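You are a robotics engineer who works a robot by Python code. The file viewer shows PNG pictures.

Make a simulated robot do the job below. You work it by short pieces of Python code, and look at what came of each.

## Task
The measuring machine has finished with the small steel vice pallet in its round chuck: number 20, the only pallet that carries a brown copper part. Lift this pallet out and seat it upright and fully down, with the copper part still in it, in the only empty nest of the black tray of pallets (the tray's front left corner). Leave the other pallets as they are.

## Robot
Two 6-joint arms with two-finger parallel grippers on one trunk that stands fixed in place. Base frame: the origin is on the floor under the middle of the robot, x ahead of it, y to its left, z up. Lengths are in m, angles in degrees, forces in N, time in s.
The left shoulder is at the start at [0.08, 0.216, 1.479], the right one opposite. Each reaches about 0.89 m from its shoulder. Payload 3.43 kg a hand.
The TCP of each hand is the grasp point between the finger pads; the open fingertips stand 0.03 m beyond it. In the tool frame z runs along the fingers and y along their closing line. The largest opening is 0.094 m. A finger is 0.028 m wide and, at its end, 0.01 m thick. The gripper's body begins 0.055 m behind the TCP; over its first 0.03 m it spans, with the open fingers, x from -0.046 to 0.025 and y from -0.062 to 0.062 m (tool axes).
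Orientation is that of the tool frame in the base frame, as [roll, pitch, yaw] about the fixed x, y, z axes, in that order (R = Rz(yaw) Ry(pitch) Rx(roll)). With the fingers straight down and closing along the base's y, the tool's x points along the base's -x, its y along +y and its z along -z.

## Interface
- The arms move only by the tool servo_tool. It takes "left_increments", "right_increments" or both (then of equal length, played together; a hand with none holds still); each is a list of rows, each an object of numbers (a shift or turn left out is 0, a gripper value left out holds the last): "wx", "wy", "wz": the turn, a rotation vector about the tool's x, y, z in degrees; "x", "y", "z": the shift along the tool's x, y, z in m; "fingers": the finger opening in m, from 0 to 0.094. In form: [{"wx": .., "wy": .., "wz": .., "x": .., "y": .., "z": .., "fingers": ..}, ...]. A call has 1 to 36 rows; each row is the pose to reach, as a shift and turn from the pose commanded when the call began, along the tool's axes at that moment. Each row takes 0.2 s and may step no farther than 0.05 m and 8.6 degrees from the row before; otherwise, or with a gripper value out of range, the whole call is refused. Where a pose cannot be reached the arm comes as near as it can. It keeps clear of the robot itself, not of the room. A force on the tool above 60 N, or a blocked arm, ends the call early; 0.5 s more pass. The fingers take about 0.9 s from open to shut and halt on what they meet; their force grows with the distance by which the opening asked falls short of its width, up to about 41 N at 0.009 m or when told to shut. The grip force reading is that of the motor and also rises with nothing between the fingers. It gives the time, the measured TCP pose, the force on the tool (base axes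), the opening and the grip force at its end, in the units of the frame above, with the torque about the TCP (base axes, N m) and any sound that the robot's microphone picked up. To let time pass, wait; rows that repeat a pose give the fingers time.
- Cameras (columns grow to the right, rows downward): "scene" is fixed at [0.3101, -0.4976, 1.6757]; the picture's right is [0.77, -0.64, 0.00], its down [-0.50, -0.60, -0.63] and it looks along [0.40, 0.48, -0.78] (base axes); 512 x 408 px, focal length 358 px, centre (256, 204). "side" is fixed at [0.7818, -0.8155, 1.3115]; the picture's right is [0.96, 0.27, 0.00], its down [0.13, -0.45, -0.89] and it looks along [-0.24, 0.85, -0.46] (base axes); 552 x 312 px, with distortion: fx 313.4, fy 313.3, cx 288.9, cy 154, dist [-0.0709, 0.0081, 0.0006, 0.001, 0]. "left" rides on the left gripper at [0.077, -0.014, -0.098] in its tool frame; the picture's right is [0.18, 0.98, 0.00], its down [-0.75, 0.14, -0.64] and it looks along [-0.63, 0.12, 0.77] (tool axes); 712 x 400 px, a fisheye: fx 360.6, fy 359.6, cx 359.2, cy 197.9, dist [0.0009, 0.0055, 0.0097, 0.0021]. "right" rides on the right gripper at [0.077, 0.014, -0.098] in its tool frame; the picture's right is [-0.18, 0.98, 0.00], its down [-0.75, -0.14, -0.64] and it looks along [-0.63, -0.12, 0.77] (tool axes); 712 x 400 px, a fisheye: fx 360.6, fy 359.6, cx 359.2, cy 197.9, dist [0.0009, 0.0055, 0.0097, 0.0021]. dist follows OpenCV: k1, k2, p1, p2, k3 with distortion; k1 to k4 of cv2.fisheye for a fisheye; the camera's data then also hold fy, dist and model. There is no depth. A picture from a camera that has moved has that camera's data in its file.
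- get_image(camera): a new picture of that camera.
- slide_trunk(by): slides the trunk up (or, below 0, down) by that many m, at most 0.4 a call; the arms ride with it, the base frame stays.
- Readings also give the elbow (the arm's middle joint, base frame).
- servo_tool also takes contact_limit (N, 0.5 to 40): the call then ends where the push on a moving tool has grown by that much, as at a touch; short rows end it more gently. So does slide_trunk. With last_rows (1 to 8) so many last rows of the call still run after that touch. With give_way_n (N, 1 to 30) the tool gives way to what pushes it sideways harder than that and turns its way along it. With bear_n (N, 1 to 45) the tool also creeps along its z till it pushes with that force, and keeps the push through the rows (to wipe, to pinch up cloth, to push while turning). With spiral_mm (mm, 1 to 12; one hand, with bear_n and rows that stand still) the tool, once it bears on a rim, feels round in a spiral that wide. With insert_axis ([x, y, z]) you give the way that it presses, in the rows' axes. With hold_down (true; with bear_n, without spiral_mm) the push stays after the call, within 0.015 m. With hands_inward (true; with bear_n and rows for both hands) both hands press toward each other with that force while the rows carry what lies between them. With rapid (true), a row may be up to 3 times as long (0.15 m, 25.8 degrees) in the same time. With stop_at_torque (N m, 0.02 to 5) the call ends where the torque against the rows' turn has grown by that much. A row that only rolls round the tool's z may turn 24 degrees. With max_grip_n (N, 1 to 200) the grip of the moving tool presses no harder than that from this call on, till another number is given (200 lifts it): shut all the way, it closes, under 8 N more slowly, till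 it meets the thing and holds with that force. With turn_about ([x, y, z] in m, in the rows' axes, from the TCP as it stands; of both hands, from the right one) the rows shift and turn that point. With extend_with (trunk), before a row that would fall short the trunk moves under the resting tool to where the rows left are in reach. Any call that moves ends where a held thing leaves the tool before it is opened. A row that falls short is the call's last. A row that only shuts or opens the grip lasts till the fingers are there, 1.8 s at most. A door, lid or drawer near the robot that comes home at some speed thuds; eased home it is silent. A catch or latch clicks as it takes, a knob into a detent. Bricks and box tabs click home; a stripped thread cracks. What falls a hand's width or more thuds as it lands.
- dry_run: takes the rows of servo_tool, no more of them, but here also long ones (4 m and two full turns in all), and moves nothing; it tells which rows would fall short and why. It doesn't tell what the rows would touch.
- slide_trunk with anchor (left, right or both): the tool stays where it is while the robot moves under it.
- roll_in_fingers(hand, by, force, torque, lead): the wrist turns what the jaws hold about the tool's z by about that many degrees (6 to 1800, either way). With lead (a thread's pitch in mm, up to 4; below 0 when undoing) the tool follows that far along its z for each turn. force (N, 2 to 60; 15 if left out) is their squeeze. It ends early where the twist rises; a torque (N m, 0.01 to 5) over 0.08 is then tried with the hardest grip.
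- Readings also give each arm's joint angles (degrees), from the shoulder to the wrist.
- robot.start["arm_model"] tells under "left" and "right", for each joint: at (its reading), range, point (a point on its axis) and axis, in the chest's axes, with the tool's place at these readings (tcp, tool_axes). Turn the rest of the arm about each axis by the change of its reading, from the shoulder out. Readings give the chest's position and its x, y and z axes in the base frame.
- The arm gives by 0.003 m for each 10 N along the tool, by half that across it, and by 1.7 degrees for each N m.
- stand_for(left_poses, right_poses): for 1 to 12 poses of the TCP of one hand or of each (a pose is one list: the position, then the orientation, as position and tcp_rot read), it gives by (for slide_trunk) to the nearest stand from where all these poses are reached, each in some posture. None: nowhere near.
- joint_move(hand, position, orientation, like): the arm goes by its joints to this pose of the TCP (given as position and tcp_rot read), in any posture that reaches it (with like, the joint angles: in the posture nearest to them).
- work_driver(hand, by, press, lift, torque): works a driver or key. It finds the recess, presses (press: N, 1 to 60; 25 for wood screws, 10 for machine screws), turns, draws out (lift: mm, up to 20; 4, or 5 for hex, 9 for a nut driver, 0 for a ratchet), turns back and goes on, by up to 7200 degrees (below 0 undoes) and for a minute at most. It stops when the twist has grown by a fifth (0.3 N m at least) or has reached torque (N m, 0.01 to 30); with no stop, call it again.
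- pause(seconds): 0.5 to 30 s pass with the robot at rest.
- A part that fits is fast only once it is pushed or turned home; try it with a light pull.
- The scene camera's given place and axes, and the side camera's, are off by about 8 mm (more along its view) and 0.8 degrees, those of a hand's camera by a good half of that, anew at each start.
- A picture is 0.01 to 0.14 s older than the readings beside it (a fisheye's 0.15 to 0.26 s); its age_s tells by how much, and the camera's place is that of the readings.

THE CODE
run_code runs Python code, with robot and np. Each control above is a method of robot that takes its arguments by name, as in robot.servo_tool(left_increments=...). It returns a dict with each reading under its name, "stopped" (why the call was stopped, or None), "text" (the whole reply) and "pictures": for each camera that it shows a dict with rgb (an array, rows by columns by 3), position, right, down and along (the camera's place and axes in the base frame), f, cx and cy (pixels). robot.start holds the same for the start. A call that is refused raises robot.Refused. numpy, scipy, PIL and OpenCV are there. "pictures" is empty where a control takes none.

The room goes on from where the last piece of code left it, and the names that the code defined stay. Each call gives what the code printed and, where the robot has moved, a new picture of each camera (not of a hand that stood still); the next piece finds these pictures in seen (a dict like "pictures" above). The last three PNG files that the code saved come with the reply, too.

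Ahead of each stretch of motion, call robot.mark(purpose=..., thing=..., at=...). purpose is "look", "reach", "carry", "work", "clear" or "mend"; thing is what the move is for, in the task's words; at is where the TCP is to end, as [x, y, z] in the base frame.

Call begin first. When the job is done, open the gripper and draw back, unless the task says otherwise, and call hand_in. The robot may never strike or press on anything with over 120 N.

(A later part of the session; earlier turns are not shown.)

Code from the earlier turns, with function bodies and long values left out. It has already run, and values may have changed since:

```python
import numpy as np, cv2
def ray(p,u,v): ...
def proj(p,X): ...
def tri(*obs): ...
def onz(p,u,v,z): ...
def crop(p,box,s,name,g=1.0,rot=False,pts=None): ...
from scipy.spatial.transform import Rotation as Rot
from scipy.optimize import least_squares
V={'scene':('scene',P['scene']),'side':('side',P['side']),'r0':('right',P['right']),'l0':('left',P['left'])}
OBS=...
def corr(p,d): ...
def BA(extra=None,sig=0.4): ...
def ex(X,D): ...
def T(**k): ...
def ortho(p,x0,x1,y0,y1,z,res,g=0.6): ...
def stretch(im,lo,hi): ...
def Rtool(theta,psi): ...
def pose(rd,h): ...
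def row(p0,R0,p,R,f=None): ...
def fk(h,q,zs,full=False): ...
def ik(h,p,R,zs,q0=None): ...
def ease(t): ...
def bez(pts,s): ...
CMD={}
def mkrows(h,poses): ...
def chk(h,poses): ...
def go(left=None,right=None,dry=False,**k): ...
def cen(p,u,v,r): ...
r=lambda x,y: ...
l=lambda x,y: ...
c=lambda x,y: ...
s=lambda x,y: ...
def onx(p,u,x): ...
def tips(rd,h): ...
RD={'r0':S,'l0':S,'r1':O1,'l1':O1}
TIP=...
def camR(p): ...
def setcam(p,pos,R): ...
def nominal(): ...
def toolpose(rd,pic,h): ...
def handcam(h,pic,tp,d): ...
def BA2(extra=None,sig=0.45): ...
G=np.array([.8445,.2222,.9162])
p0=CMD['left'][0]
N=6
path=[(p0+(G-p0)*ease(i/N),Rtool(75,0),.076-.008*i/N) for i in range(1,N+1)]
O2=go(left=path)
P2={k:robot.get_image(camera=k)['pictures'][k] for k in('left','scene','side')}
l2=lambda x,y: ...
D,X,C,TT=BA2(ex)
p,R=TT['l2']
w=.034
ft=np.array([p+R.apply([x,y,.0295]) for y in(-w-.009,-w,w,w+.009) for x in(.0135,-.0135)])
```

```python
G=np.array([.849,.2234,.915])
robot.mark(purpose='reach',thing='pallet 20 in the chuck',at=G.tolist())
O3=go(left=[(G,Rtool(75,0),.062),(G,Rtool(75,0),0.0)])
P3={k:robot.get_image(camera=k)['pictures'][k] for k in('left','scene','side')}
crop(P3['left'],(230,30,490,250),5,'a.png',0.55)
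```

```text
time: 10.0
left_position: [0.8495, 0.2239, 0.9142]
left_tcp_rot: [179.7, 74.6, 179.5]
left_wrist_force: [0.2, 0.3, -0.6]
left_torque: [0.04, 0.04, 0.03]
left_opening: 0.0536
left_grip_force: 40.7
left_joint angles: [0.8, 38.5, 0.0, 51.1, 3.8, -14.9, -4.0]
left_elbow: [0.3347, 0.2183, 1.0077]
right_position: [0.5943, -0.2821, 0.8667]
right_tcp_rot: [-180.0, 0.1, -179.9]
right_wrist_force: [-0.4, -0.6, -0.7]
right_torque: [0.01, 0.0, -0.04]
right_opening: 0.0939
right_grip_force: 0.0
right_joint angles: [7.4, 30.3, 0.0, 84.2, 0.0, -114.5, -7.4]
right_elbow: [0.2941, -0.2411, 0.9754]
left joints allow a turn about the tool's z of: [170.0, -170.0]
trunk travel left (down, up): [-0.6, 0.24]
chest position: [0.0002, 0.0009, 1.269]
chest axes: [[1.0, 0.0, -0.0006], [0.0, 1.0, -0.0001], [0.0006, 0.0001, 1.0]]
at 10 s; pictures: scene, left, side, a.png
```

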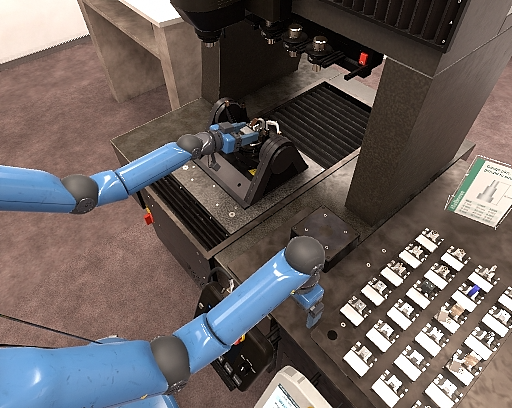

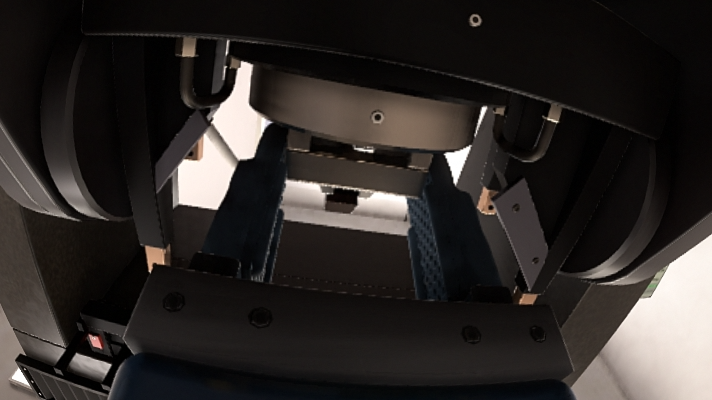

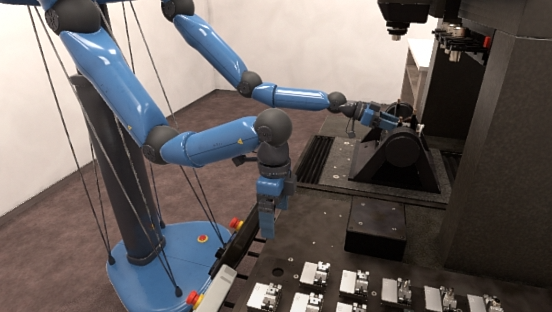

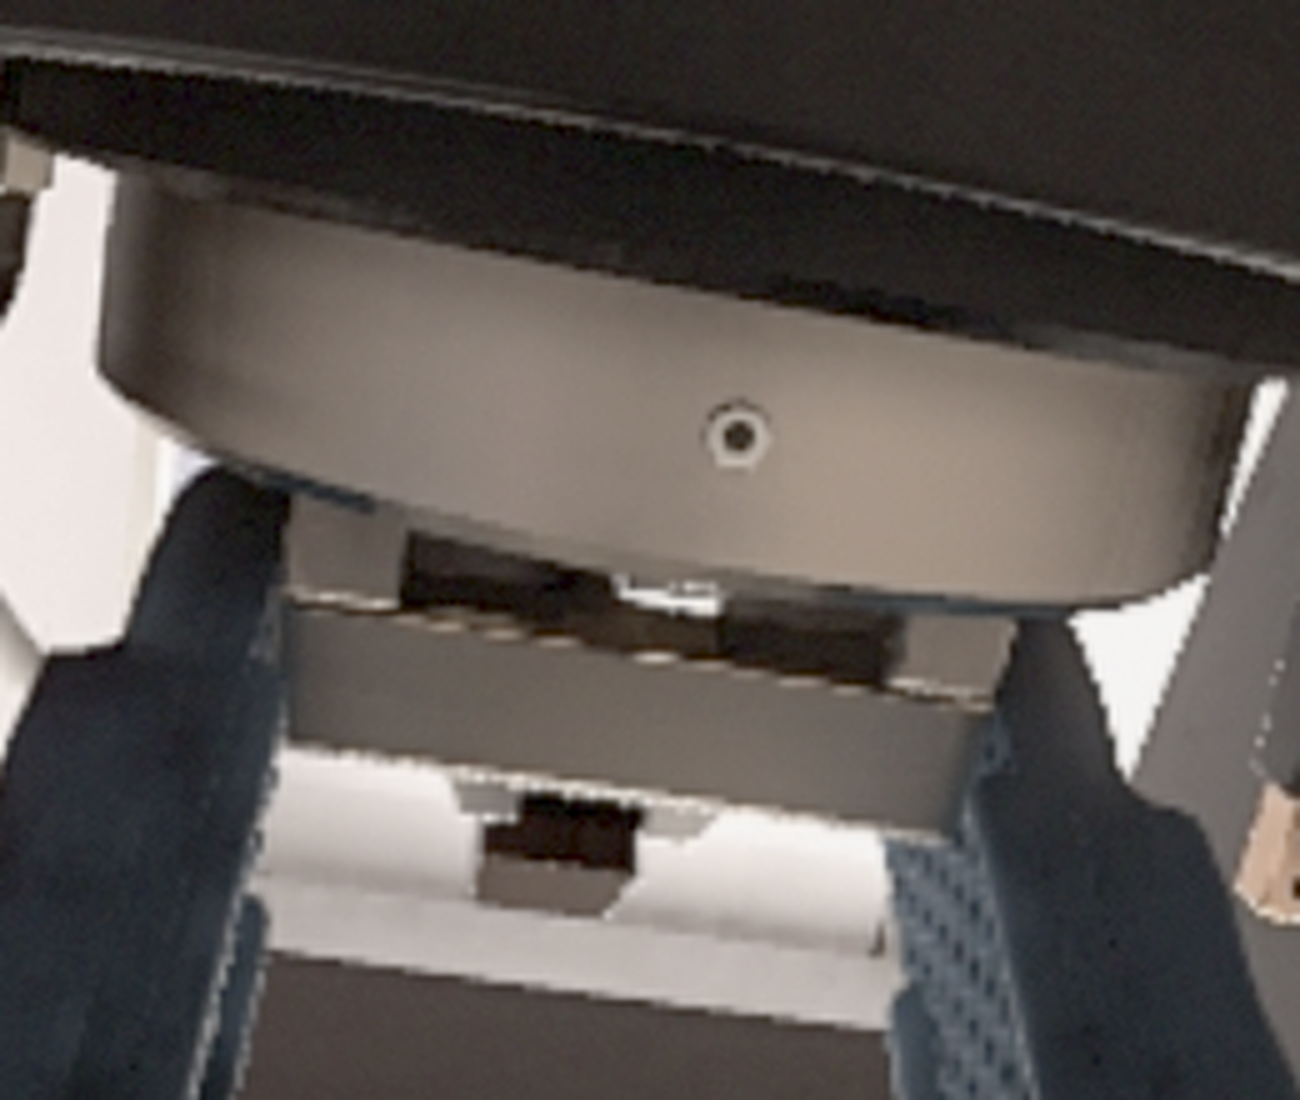

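```python
U=G+[0,0,.055];N=11
robot.mark(purpose='carry',thing='pallet 20',at=U.tolist())
O4=go(left=[(G+(U-G)*i/N,Rtool(75,0),0.0) for i in range(1,N+1)],contact_limit=16)
P4={k:robot.get_image(camera=k)['pictures'][k] for k in('left','scene','side')}
crop(P4['left'],(230,0,490,220),5,'a.png',0.55)
crop(P4['side'],(370,75,440,135),16,'b.png',0.6)
```

```text
time: 12.6
left_position: [0.8515, 0.2232, 0.9699]
left_tcp_rot: [180.0, 74.9, 179.8]
left_wrist_force: [-0.3, 0.3, -4.1]
left_torque: [-0.03, 0.12, -0.02]
left_opening: 0.0536
left_grip_force: 41.0
left_joint angles: [0.9, 37.9, 0.0, 61.9, 2.5, -24.8, -2.5]
left_elbow: [0.3341, 0.2194, 1.007]
right_position: [0.5945, -0.2821, 0.8666]
right_tcp_rot: [-180.0, 0.0, -179.9]
right_wrist_force: [-0.1, -0.2, -0.1]
right_torque: [0.02, 0.02, 0.01]
right_opening: 0.0939
right_grip_force: 0.0
right_joint angles: [7.4, 30.3, 0.0, 84.1, 0.0, -114.5, -7.4]
right_elbow: [0.2941, -0.2411, 0.9754]
left joints allow a turn about the tool's z of: [170.0, -170.0]
trunk travel left (down, up): [-0.6, 0.24]
chest position: [0.0004, 0.0009, 1.269]
chest axes: [[1.0, 0.0, -0.0009], [0.0, 1.0, -0.0001], [0.0009, 0.0001, 1.0]]
at 13 s; pictures: scene, left, side, a.png, b.png
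```

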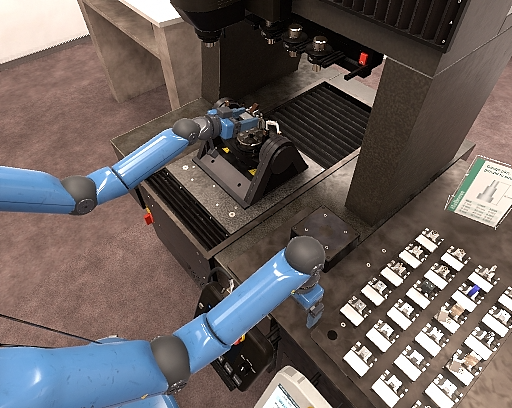

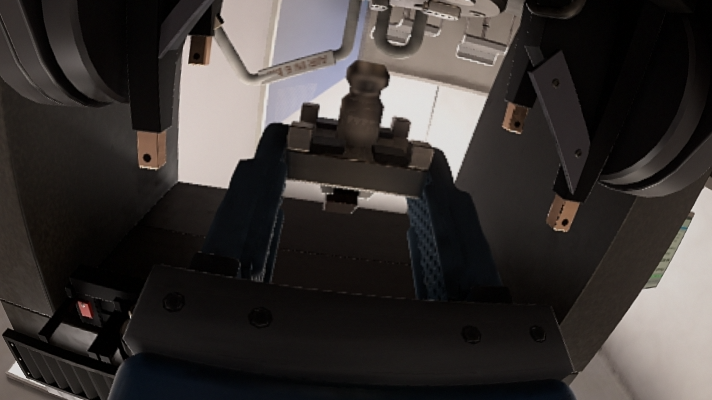

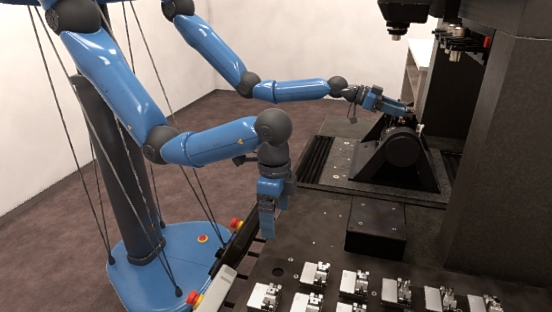

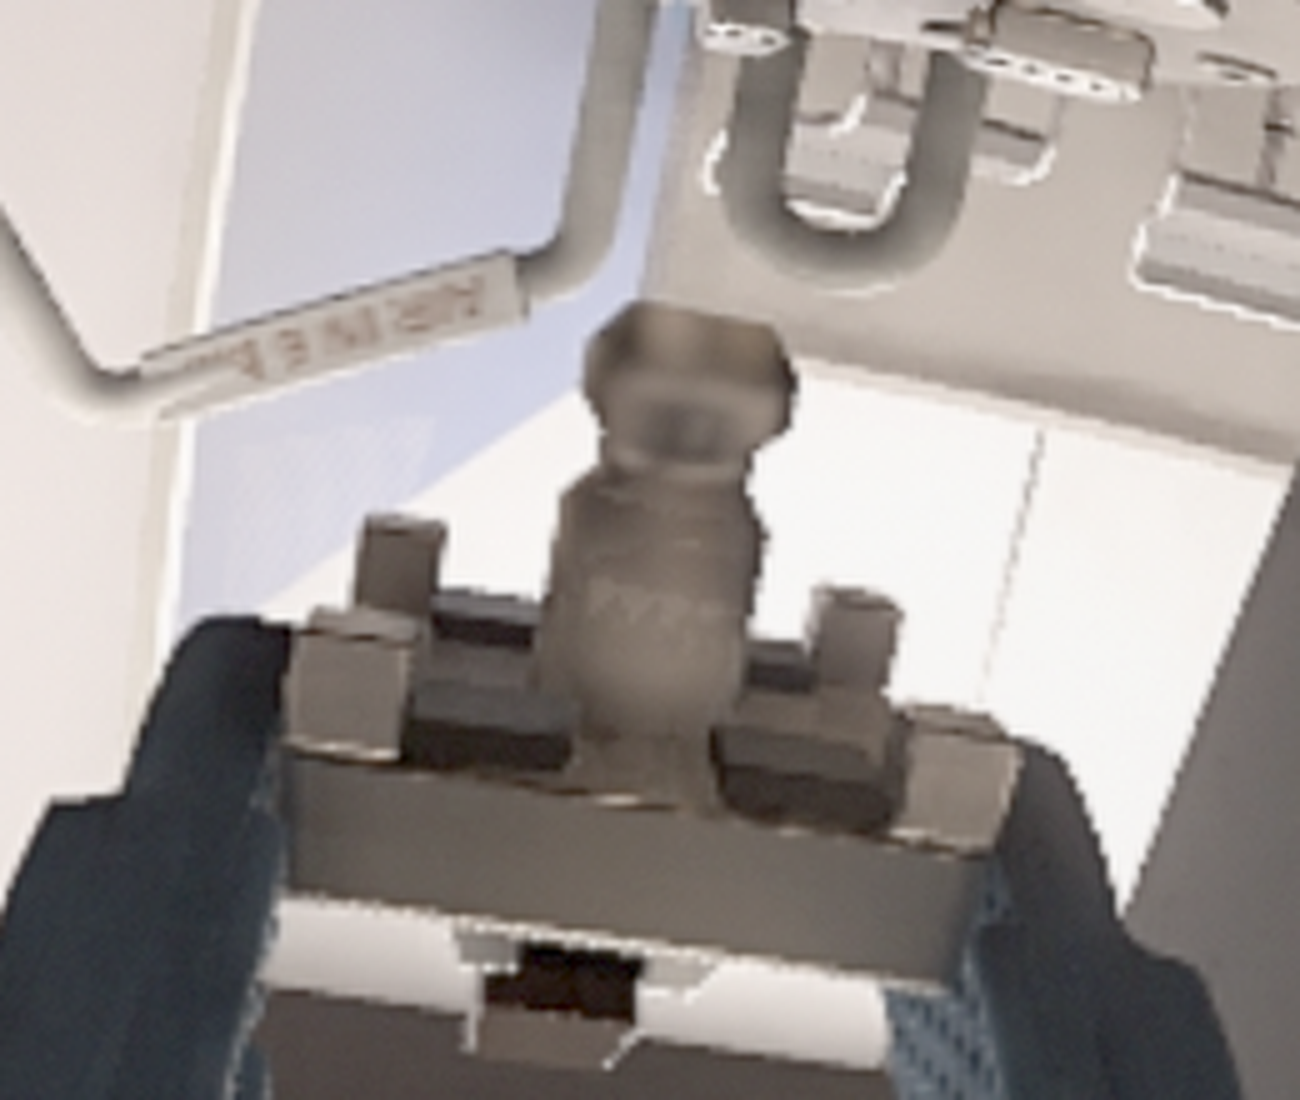

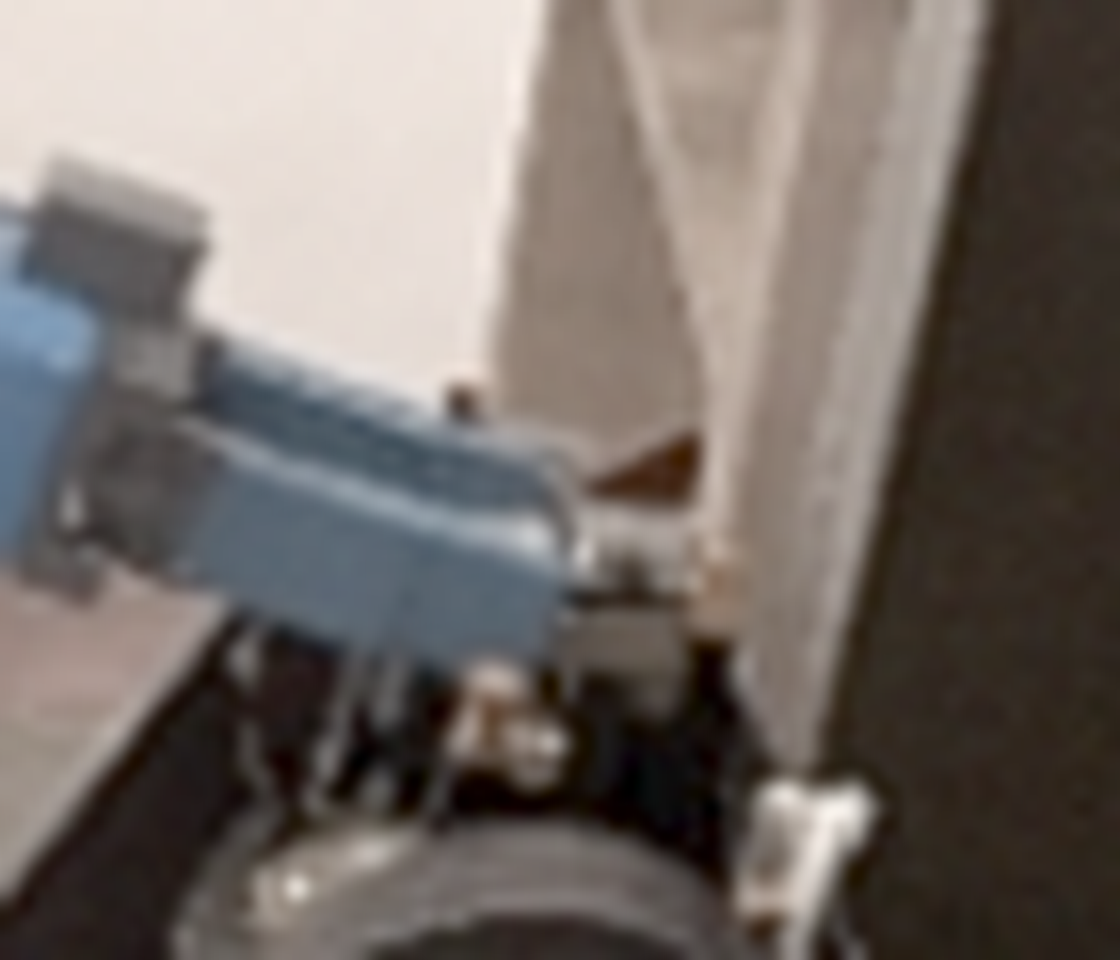

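```python
I0=(np.zeros(3),Rot.identity())
CL=handcam('left',P4['left'],(np.zeros(3),Rtool(75,0)),D['left'])
l4=lambda x,y:(230+x/5,y/5)
def fitL(x):
    R=Rot.from_rotvec(x[3:6]);t,h,fi=x[6:9]
    M=[(-.0265,-.0267,0),(-.0265,.0267,0),(-.0265,-.0267,-t),(-.0265,.0267,-t),(-.0265,-.0265,-h),(-.0265,-fi,-h),(-.0265,fi,-h),(-.0265,.0265,-h),(.0265,-.0265,-h),(.0265,-fi,-h),(.0265,fi,-h),(.0265,.0265,-h)]
    u=[(283,900),(962,992),(287,757),(993,860),(298,632),(412,645),(908,728),(1018,748),(367,513),(443,519),(815,585),(890,592)]
    return (proj(CL,R.apply(M)+x[:3])+.5-np.array([l4(*q) for q in u])).ravel()
s_=least_squares(fitL,[.036,0,-.005,0,0,0,.012,.02,.018]);print(s_.x[:3],np.degrees(s_.x[3:6]),s_.x[6:],s_.fun.round(1))
PL=s_.x[:3]
for q in[(703,312),(585,365),(797,385),(548,590),(757,610),(545,1065)]: print(q,onx(CL,l4(*q),PL[0])-PL)
```

```text
[ 0.0371  0.0007 -0.0031] [-0.3015 -0.1892 -0.2842] [0.0112 0.0205 0.0185] [-2.3 -0.3 -0.9 -0.1 -0.1  0.  -0.2 -0.1  1.   0.6  0.2  0.9  1.7 -0.3
  0.  -0.8  0.4 -0.1  1.   0.8 -0.5 -1.  -0.4  0.3]
(703, 312) [ 0.     -0.0001 -0.0465]
(585, 365) [ 0.     -0.0089 -0.0403]
(797, 385) [ 0.      0.0088 -0.0418]
(548, 590) [ 0.     -0.0088 -0.0207]
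(757, 610) [ 0.      0.0092 -0.0219]
(545, 1065) [ 0.     -0.0019  0.0244]
at 13 s; pictures: none, as the robot has not moved
```

```python
PL=np.array([.037,0,-.003])
Zr=lambda a:Rot.from_euler('z',a,degrees=True)
H=np.array([.67,-.13,.90]);PSI=-50;N=20
c0=CMD['left'][0]+PL;lp=[];rp=[]
GR=np.array([.0155,0,.015])
WR=H+Zr(PSI).apply(GR+[.04,0,.003]);r0_=CMD['right'][0]
for i in range(1,N+1):
    e=ease(i/N);cc=bez([c0,[.70,.2234,.985],[.645,.0,.905],H],e);a=PSI*(c0[1]-cc[1])/(c0[1]-H[1])
    lp.append((cc-Zr(a).apply(PL),Rtool(75,a),0.0))
    e=ease(np.clip((i-5)/(N-5),0,1))
    rp.append((bez([r0_,[.69,-.25,.905],WR],e),Rtool(0,PSI*e),.094-.024*e))
print(chk('left',lp),chk('right',rp));t=go(left=lp,right=rp,dry=True);print(t)
if 'every row' in t:
    robot.mark(purpose='carry',thing='pallet 20',at=lp[-1][0].tolist())
    O5=go(left=lp,right=rp)
    P5={k:robot.get_image(camera=k)['pictures'][k] for k in('left','right','scene','side')}
    crop(P5['left'],(230,0,490,220),5,'a.png',0.55)
    crop(P5['side'],(255,145,355,225),12,'b.png',0.6)
    crop(P5['right'],(200,0,520,200),4,'c.png',0.6)
```

```text
(np.float64(0.03391372936543359), np.float64(4.806872319885389)) (np.float64(0.016639202970086246), np.float64(4.992592592592593))
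every row is in reach
time: 17.8
left_position: [0.6466, -0.1012, 0.9021]
left_tcp_rot: [179.7, 74.8, 129.8]
left_wrist_force: [0.0, -1.1, -4.4]
left_torque: [0.16, 0.06, -0.02]
left_opening: 0.0536
left_grip_force: 41.1
left_joint angles: [-20.7, 18.4, 0.0, 81.8, 48.9, -38.4, -50.4]
left_elbow: [0.2192, 0.1631, 0.9388]
right_position: [0.7059, -0.173, 0.9174]
right_tcp_rot: [-179.7, -0.2, 129.9]
right_wrist_force: [-0.3, 0.0, -0.6]
right_torque: [-0.02, 0.0, 0.01]
right_opening: 0.0711
right_grip_force: 0.1
right_joint angles: [-3.8, 52.7, 0.0, 51.9, 0.0, -104.8, 53.9]
right_elbow: [0.3915, -0.1955, 1.0795]
left joints allow a turn about the tool's z of: [120.0, -220.0]
right joints allow a turn about the tool's z of: [110.0, -220.0]
trunk travel left (down, up): [-0.6, 0.24]
chest position: [0.0003, 0.0006, 1.269]
chest axes: [[1.0, 0.0, -0.0007], [0.0, 1.0, 0.0002], [0.0007, -0.0002, 1.0]]
at 18 s; pictures: scene, right, left, side, a.png, b.png, c.png
```

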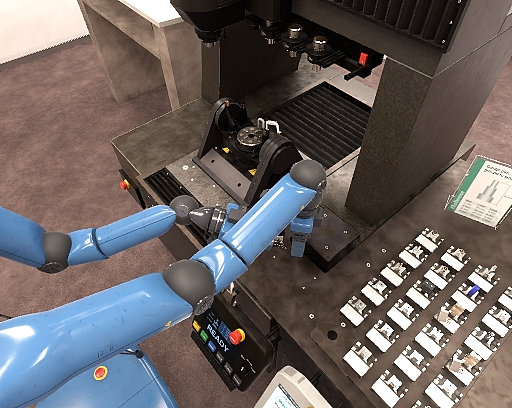

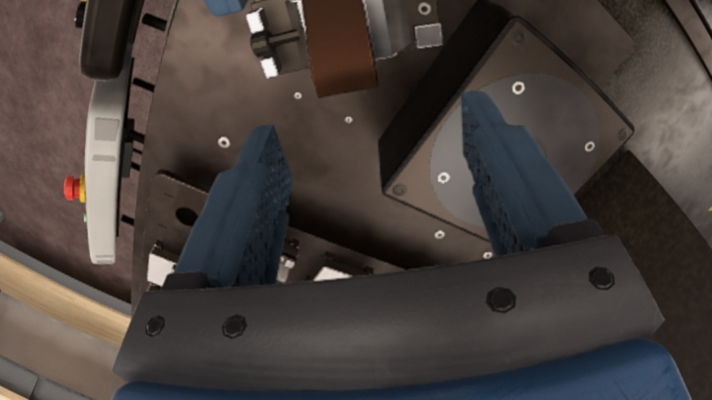

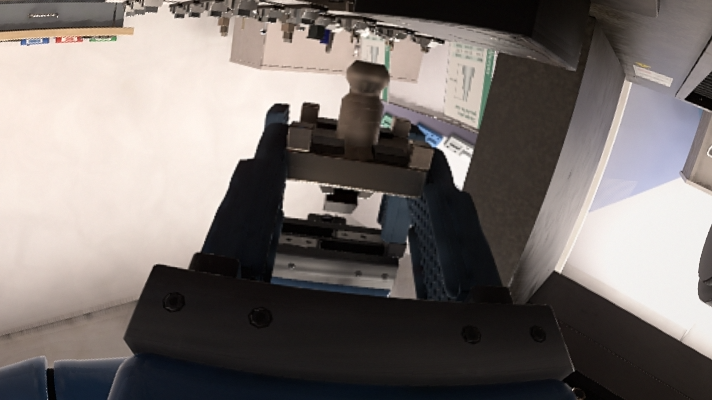

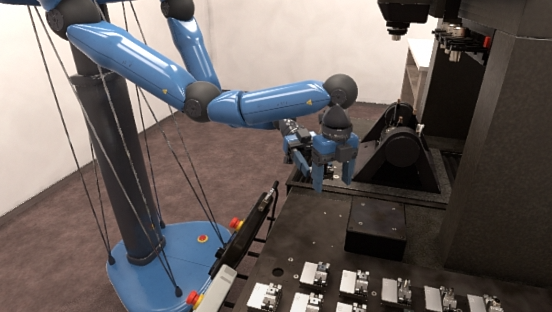

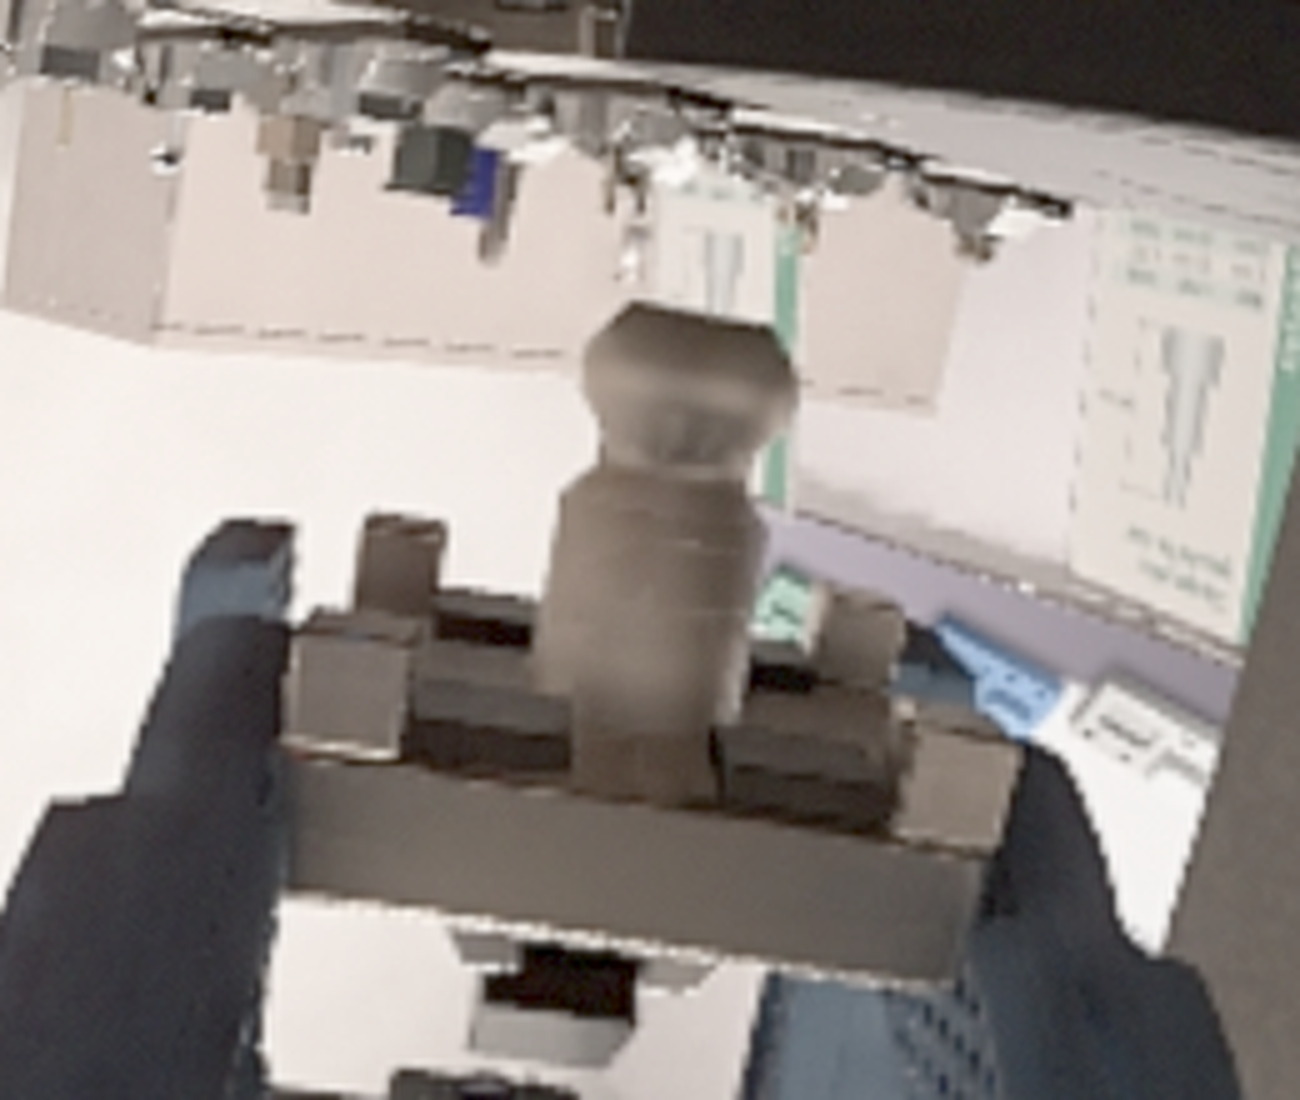

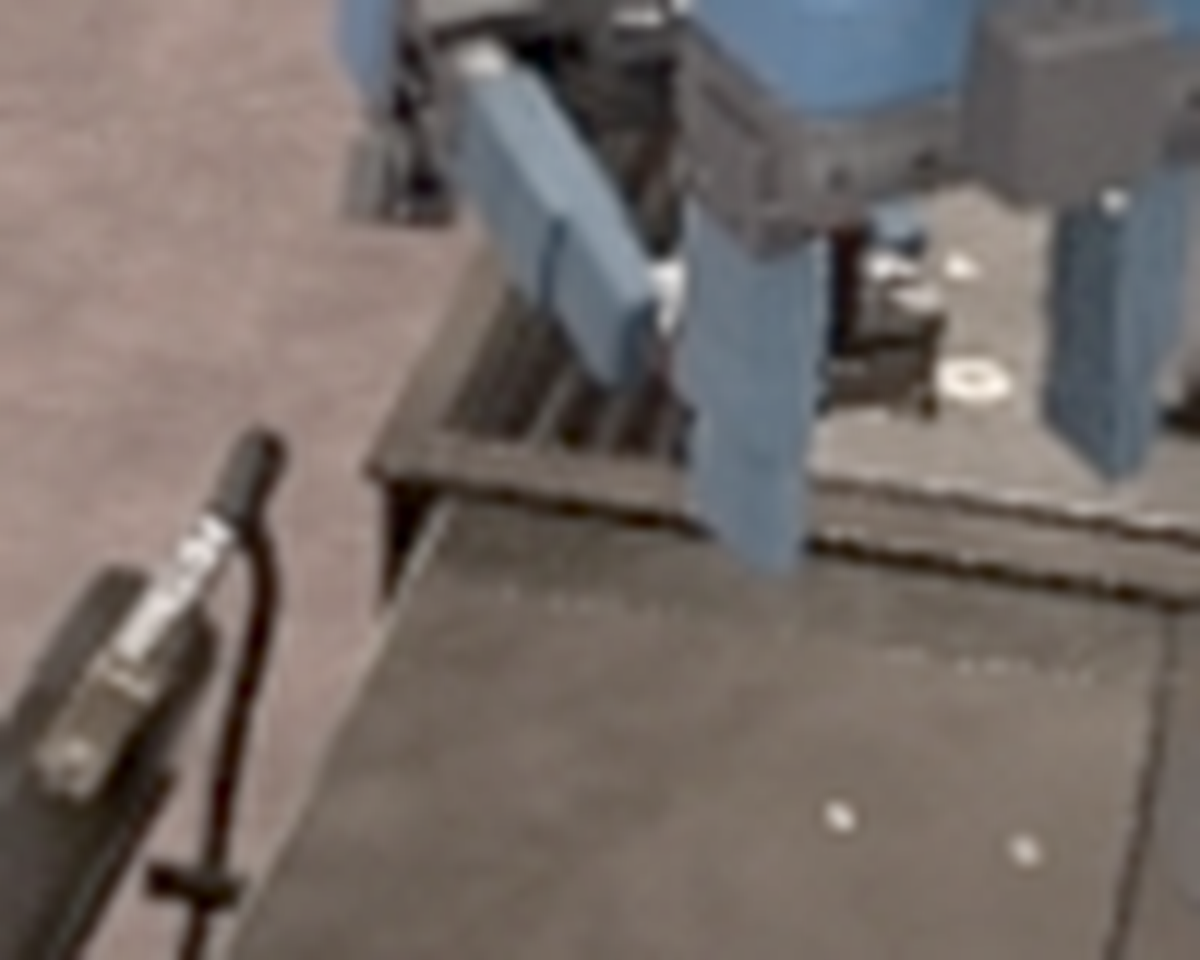

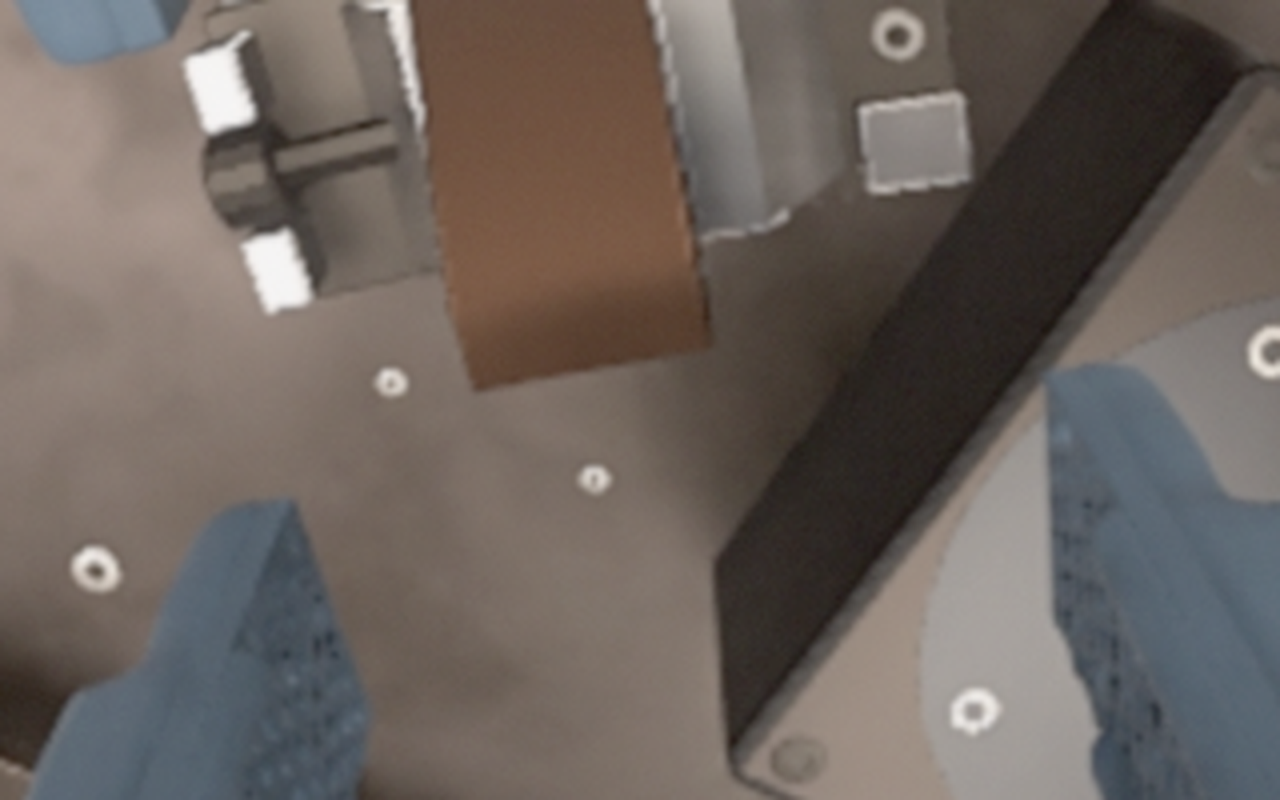

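```python
V['r5']=('right',P5['right']);RD['r5']=O5;V['l5']=('left',P5['left']);RD['l5']=O5;NOM=nominal()
r5=lambda x,y:(200+x/4,y/4)
for n,(u,v,rr) in dict(ring=(224,142.3,8),s1=(298,95.6,5),s2=(348.7,119.8,5),b1=(443.7,177.6,8),b3=(589.5,146.5,8),ring2=(439.5,234.3,6)).items():
    OBS[n]['r5']=cen(P5['right'],u,v,rr);print(n,OBS[n]['r5'])
OBS['b4']=dict(r5=cen(P5['right'],518.5,88,9),side=(363,204.5))
OBS['b2']['r5']=OBS['b3'].pop('r5')
c5=handcam('right',P5['right'],toolpose(O5,P5['right'],'right'),D['right'])
for n in('ring','s1','s2','b1','b2','b3','ring2','ring3','hole'): print(n,proj(c5,X[n])+.5)
```

```text
ring (224.07, 141.98)
s1 (297.98, 95.52)
s2 (348.75, 119.67)
b1 (443.73, 177.53)
b3 (589.73, 146.42)
ring2 (439.67, 234.38)
ring [[228.3948 139.6211]]
s1 [[303.1348  92.6664]]
s2 [[354.0423 116.7759]]
b1 [[448.0228 176.2685]]
b2 [[523.4028 217.2794]]
b3 [[594.1952 145.5563]]
ring2 [[443.7416 233.6712]]
ring3 [[492.2526 252.9505]]
hole [[191.4167 214.1634]]
at 18 s; pictures: none, as the robot has not moved
```

```python
OBS['b3']['r5']=OBS['b2'].pop('r5')
TIP['r5']=[r5(295,500),r5(371,715),r5(1046,378),r5(1054,615)]
def ex2(X,D):
    r=ex(X,D)
    r+=[(X['A_fl'][1]-X['A_fr'][1]-.0535)/.0004,(X['Q_tl'][1]-X['Q_tr'][1]-.0537)/.0004,(X['A_fl'][1]-X['B_fl'][1]+.08)/.0004,(X['B_fl'][0]-X['A_fl'][0]-.08)/.0004]
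    return r
D,X,C,TT=BA2(ex2)
for n in X:
    if n[:2] in('A_','B_','ho','tr','ri'): print(n,X[n])
pL,RL=TT['l5'];RP=RL*Rtool(75,0).inv();pP=pL+RP.apply(PL)
print('pallet',pP,RP.as_euler('xyz',degrees=True))
print('right tcp in pallet frame',RP.inv().apply(TT['r5'][0]-pP),(RP.inv()*TT['r5'][1]*Rtool(0,0).inv()).as_rotvec(degrees=True))
def inP(cam,u,ax,val):
    o,d=ray(cam,u[0]-.5,u[1]-.5);o=RP.inv().apply(o-pP);d=RP.inv().apply(d);return o+d*(val-o[ax])/d[ax]
for n,q,z in[('postR back outer',(268,314),.0125),('postR front outer',(184,58),.0125),('screw',(207,185),.0115),('postL back outer',(971,180),.0085),('vise base L',(948,30),.004),('left tip inner',(168,38),.0085),('cu',(476,391),.036),('cu',(711,347),.036)]:
    print(n,inP(C['r5'],r5(*q),2,z))
print('right tip in left cam',inP(C['l5'],l4(297,525),0,.069),inP(C['l5'],l4(280,572),0,.042))
```

```text
scene {'postFR': (-0.5, -0.9)}
side {}
r0 {'A_br': (-0.7, 0.1)}
l0 {}
l1 {}
r1 {}
l2 {}
r5 {}
tips r0 [[0.5, -0.8], [1.2, 1.2], [0.4, 0.7], [0.2, 0.7]]
tips l0 [[-0.3, 1.7], [-0.0, -1.2], [0.2, -0.0], [0.3, -0.1]]
tips l1 [[0.3, 0.6], [0.3, -3.2], [-0.5, -0.0], [0.2, 1.0]]
tips r5 [[-0.7, -0.6], [0.2, 0.3], [-1.0, -1.0], [-0.8, -0.3]]
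scene [-0.0033  0.0019  0.0153] [-0.2928 -0.4616  0.8976]
side [-0.0024  0.005   0.002 ] [-0.0159  0.1314 -0.358 ]
right [-0.004   0.0015  0.0103] [-0.1676  0.0141  0.0292]
left [ 0.0018 -0.0053 -0.0034] [0.4436 0.2221 0.2179]
F [ 0.0004  0.0001 -0.001 ]
hole [ 0.6317 -0.3758  0.7833]
tring [ 0.6712 -0.3762  0.7838]
ring [ 0.6393 -0.304   0.7507]
ring2 [ 0.8696 -0.3038  0.7506]
ring3 [ 0.9422 -0.3036  0.7504]
A_fl [ 0.6045 -0.4287  0.8022]
A_fr [ 0.6054 -0.4821  0.8019]
A_bl [ 0.6327 -0.4277  0.8036]
A_br [ 0.6341 -0.4818  0.803 ]
B_fl [ 0.6844 -0.3488  0.8015]
B_fr [ 0.6847 -0.4019  0.8023]
B_bl [ 0.7138 -0.3487  0.8017]
B_br [ 0.7129 -0.4022  0.803 ]
pallet [ 0.6706 -0.1298  0.8982] [  0.0686   0.2217 -49.906 ]
right tcp in pallet frame [ 0.0556 -0.0002  0.0192] [-0.3348 -0.0591 -0.1248]
postR back outer [ 0.0165 -0.0246  0.0125]
postR front outer [-0.0036 -0.0247  0.0125]
screw [ 0.006  -0.0263  0.0115]
postL back outer [0.0171 0.0269 0.0085]
vise base L [0.0066 0.0272 0.004 ]
left tip inner [-0.0049 -0.0268  0.0085]
cu [ 0.0162 -0.0063  0.036 ]
cu [0.016 0.007 0.036]
right tip in left cam [ 0.069  -0.0378 -0.0103] [ 0.042 -0.036 -0.01 ]
at 18 s; pictures: none, as the robot has not moved
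```

```python
p0=CMD['right'][0];GRP=p0+Zr(PSI).apply([-.0425,.0004,-.004]);N=5
robot.mark(purpose='reach',thing='pallet 20',at=GRP.tolist())
rp=[(p0+(GRP-p0)*ease(i/N),Rtool(0,PSI),.070 if i<4 else .064) for i in range(1,N+1)]+[(GRP,Rtool(0,PSI),0.0)]
O6=go(right=rp)
P6={k:robot.get_image(camera=k)['pictures'][k] for k in('left','right','scene','side')}
crop(P6['left'],(230,0,490,220),5,'a.png',0.55)
crop(P6['side'],(255,145,355,225),12,'b.png',0.6)
crop(P6['right'],(220,0,520,280),4,'c.png',0.6)
```

```text
time: 20.6
left_position: [0.6467, -0.1016, 0.9023]
left_tcp_rot: [179.7, 74.7, 130.0]
left_wrist_force: [1.1, -2.0, -3.9]
left_torque: [0.17, 0.13, 0.0]
left_opening: 0.0536
left_grip_force: 41.2
left_joint angles: [-20.8, 18.5, 0.0, 81.7, 49.0, -38.5, -50.4]
left_elbow: [0.2187, 0.1602, 0.935]
right_position: [0.679, -0.141, 0.9142]
right_tcp_rot: [-179.9, -0.4, 130.0]
right_wrist_force: [-0.4, 2.7, 0.8]
right_torque: [-0.06, -0.05, -0.08]
right_opening: 0.0547
right_grip_force: 41.2
right_joint angles: [-7.1, 47.3, 0.0, 61.8, 0.1, -109.3, 57.2]
right_elbow: [0.365, -0.1824, 1.0515]
right joints allow a turn about the tool's z of: [110.0, -230.0]
trunk travel left (down, up): [-0.6, 0.24]
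chest position: [0.0004, 0.0007, 1.269]
chest axes: [[1.0, 0.0, -0.0008], [0.0, 1.0, 0.0001], [0.0008, -0.0001, 1.0]]
at 21 s; pictures: scene, right, side, a.png, b.png, c.png
```

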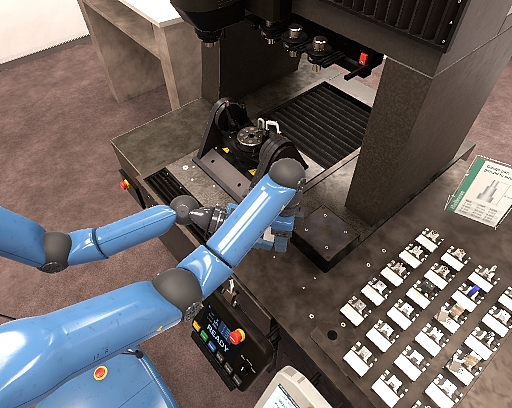

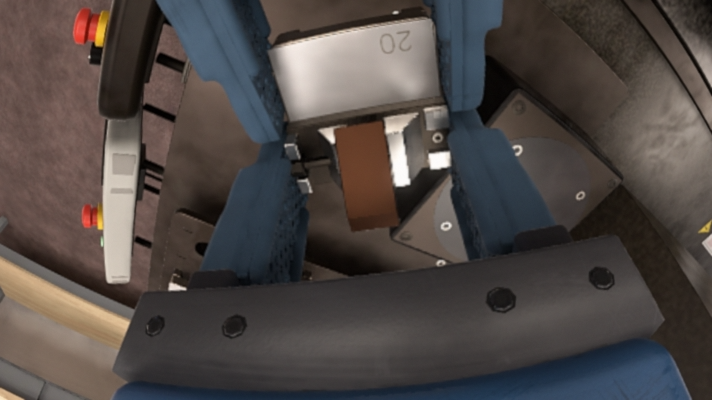

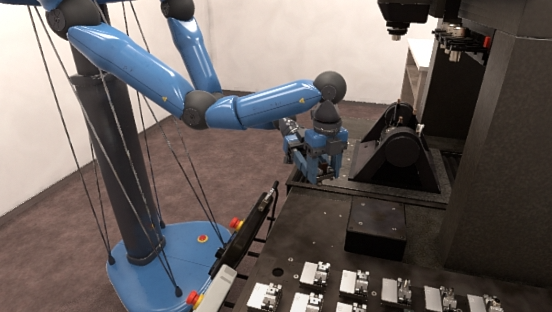

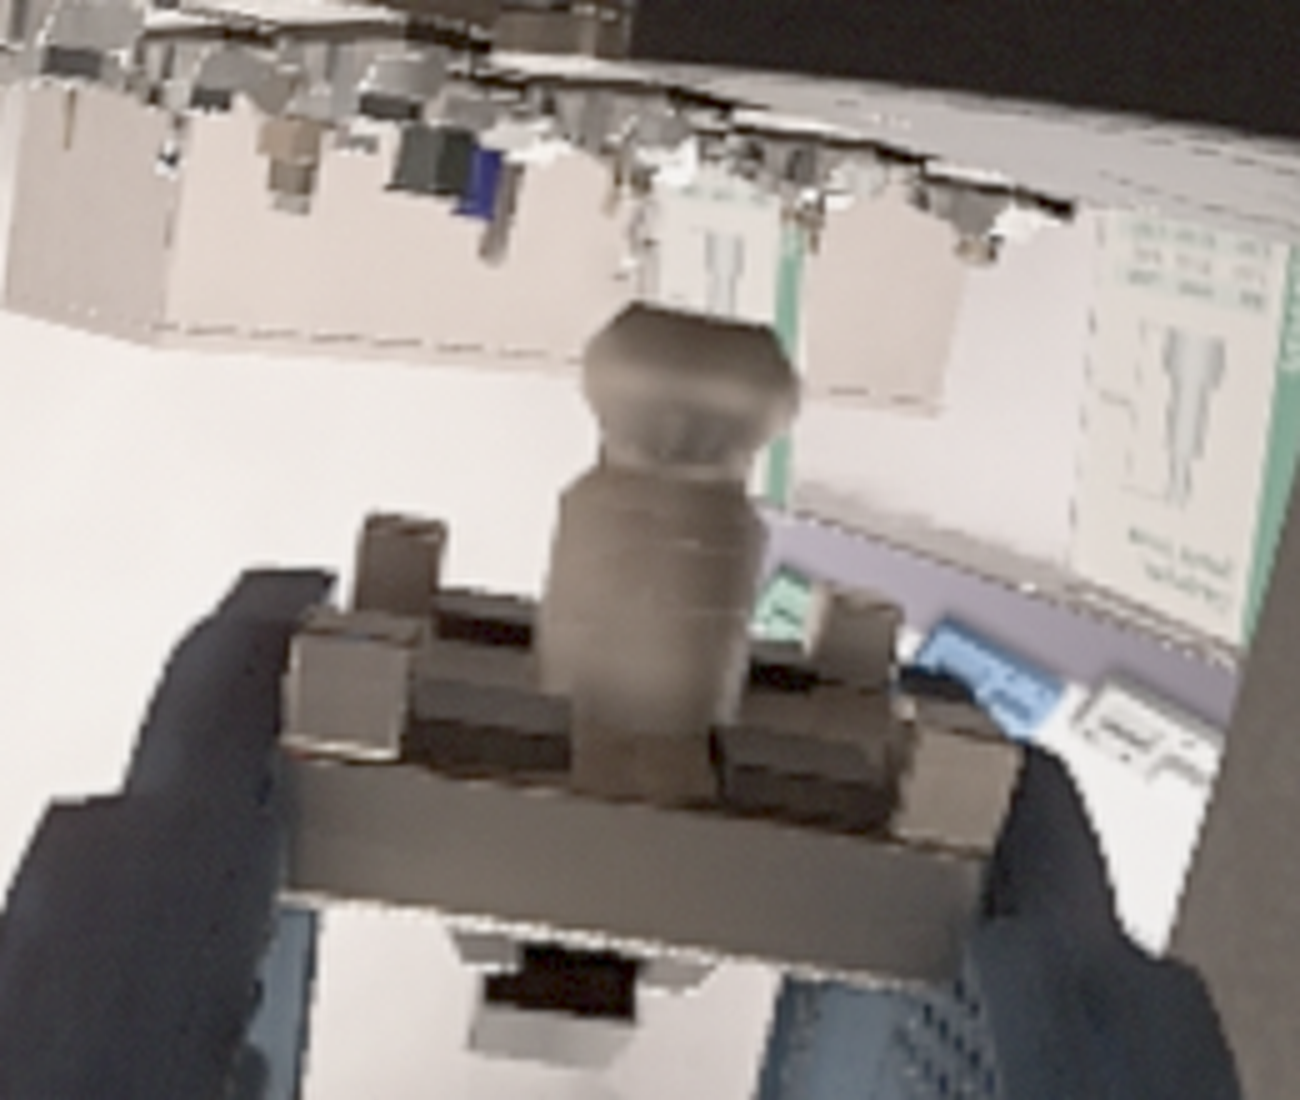

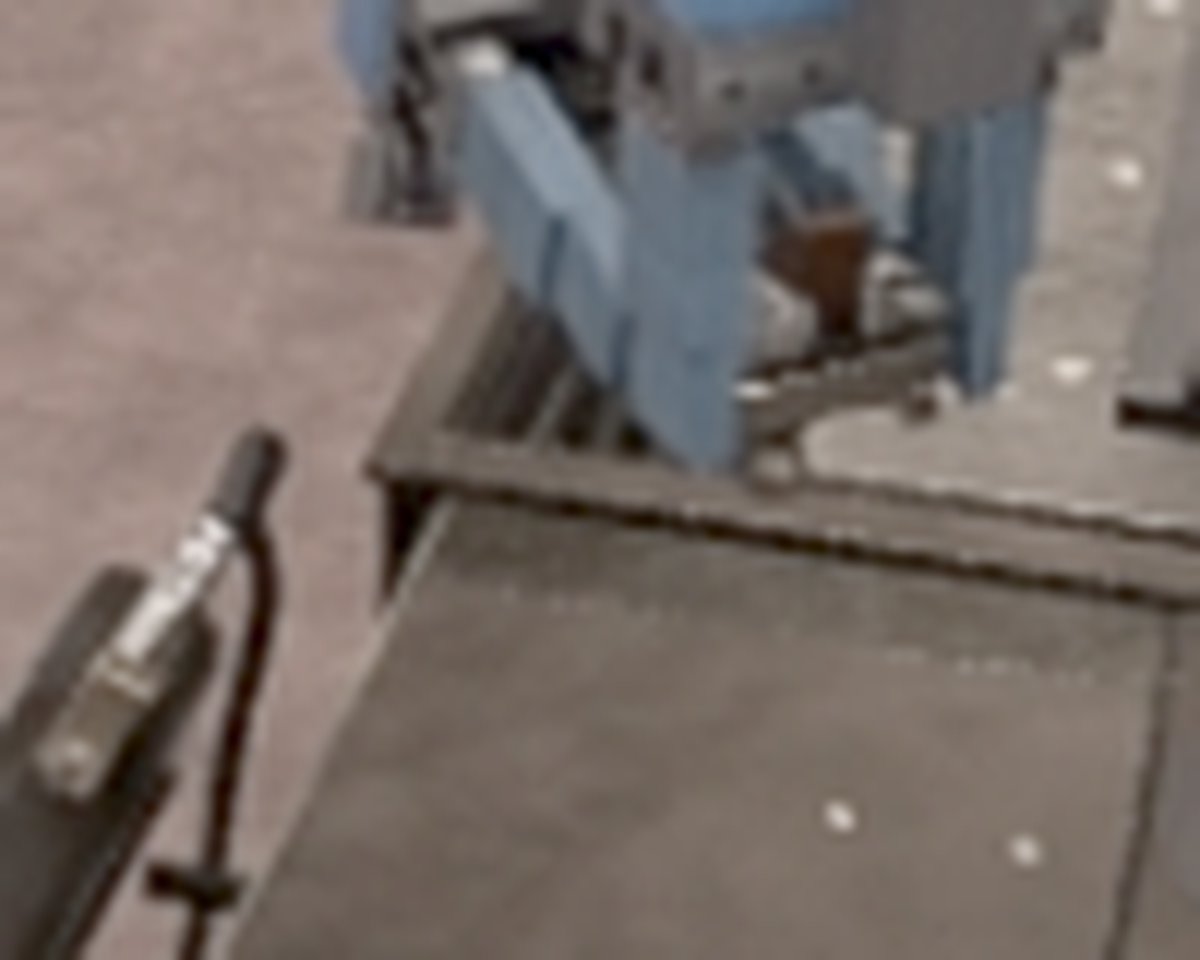

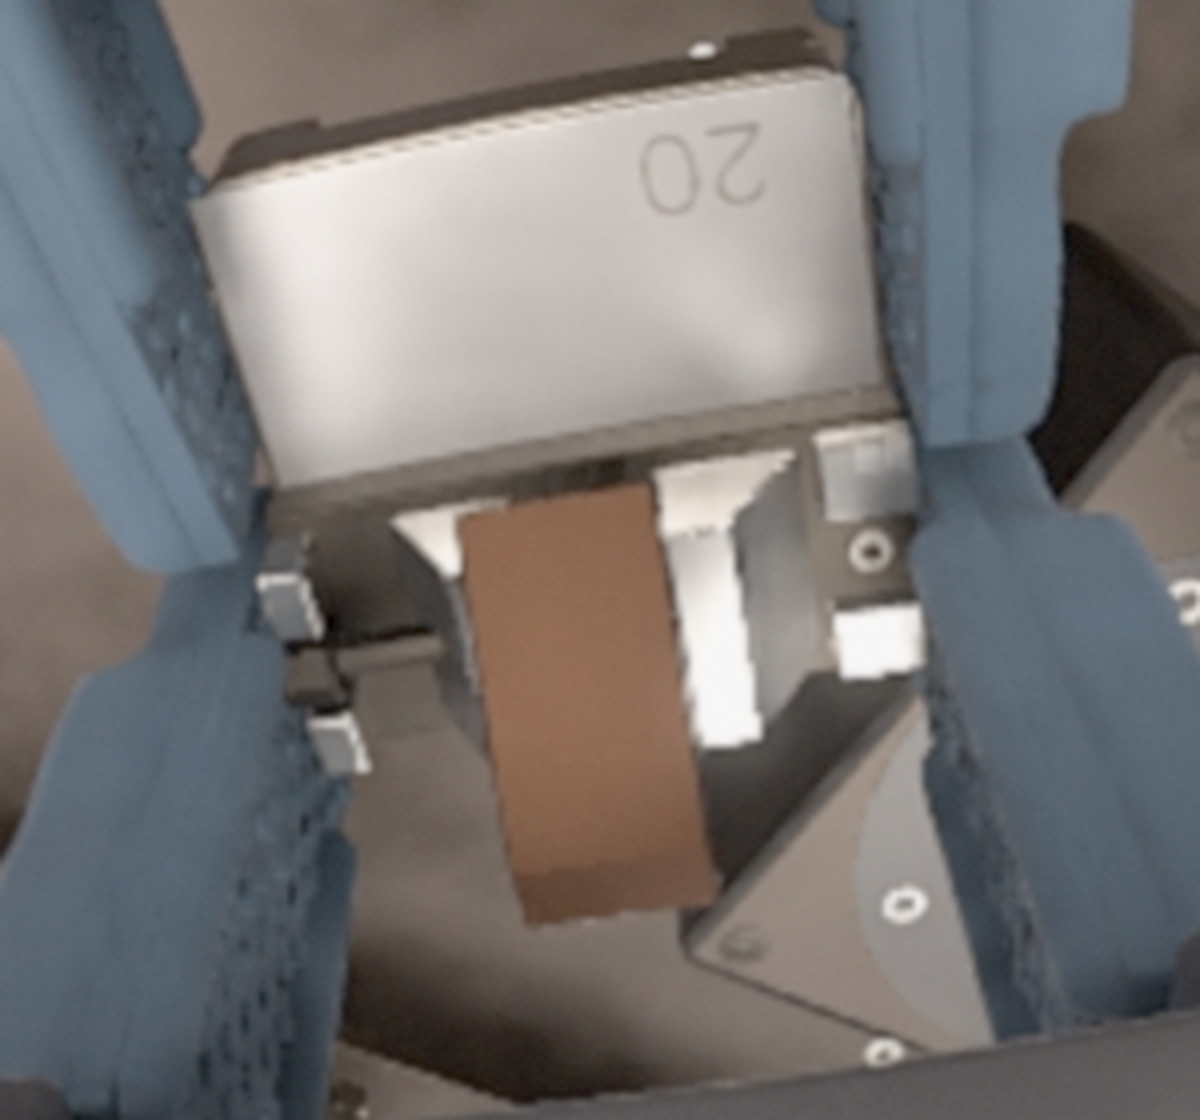

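```python
p0,R0=CMD['left'];BK=p0+Zr(PSI).apply([-.085,0,.025]);N=6
robot.mark(purpose='clear',thing='pallet 20',at=BK.tolist())
lp=[(p0,R0,.072)]+[(p0+(BK-p0)*ease(i/N),R0,.072) for i in range(1,N+1)]
O7=go(left=lp)
P7={k:robot.get_image(camera=k)['pictures'][k] for k in('left','right','scene','side')}
crop(P7['left'],(280,0,460,150),7,'a.png',0.55)
crop(P7['side'],(255,145,355,225),12,'b.png',0.6)
crop(P7['right'],(220,0,520,280),4,'c.png',0.6)
```

```text
time: 22.8
left_position: [0.5923, -0.0369, 0.9274]
left_tcp_rot: [180.0, 74.7, 130.2]
left_wrist_force: [-0.4, 0.1, -0.1]
left_torque: [0.0, 0.05, 0.02]
left_opening: 0.0717
left_grip_force: 0.1
left_joint angles: [-14.6, 7.6, 0.0, 101.1, 47.9, -48.6, -46.8]
left_elbow: [0.1615, 0.1957, 0.9145]
right_position: [0.6783, -0.1406, 0.9127]
right_tcp_rot: [-179.9, -0.4, 130.0]
right_wrist_force: [-0.2, -0.1, 0.7]
right_torque: [-0.02, -0.02, 0.0]
right_opening: 0.0547
right_grip_force: 41.2
right_joint angles: [-7.2, 47.3, 0.0, 61.6, 0.0, -109.1, 57.2]
right_elbow: [0.3684, -0.1803, 1.0495]
left joints allow a turn about the tool's z of: [120.0, -220.0]
trunk travel left (down, up): [-0.6, 0.24]
chest position: [0.0002, 0.0008, 1.269]
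chest axes: [[1.0, 0.0, -0.0007], [0.0, 1.0, 0.0], [0.0007, 0.0, 1.0]]
at 23 s; pictures: scene, left, side, a.png, b.png, c.png
```

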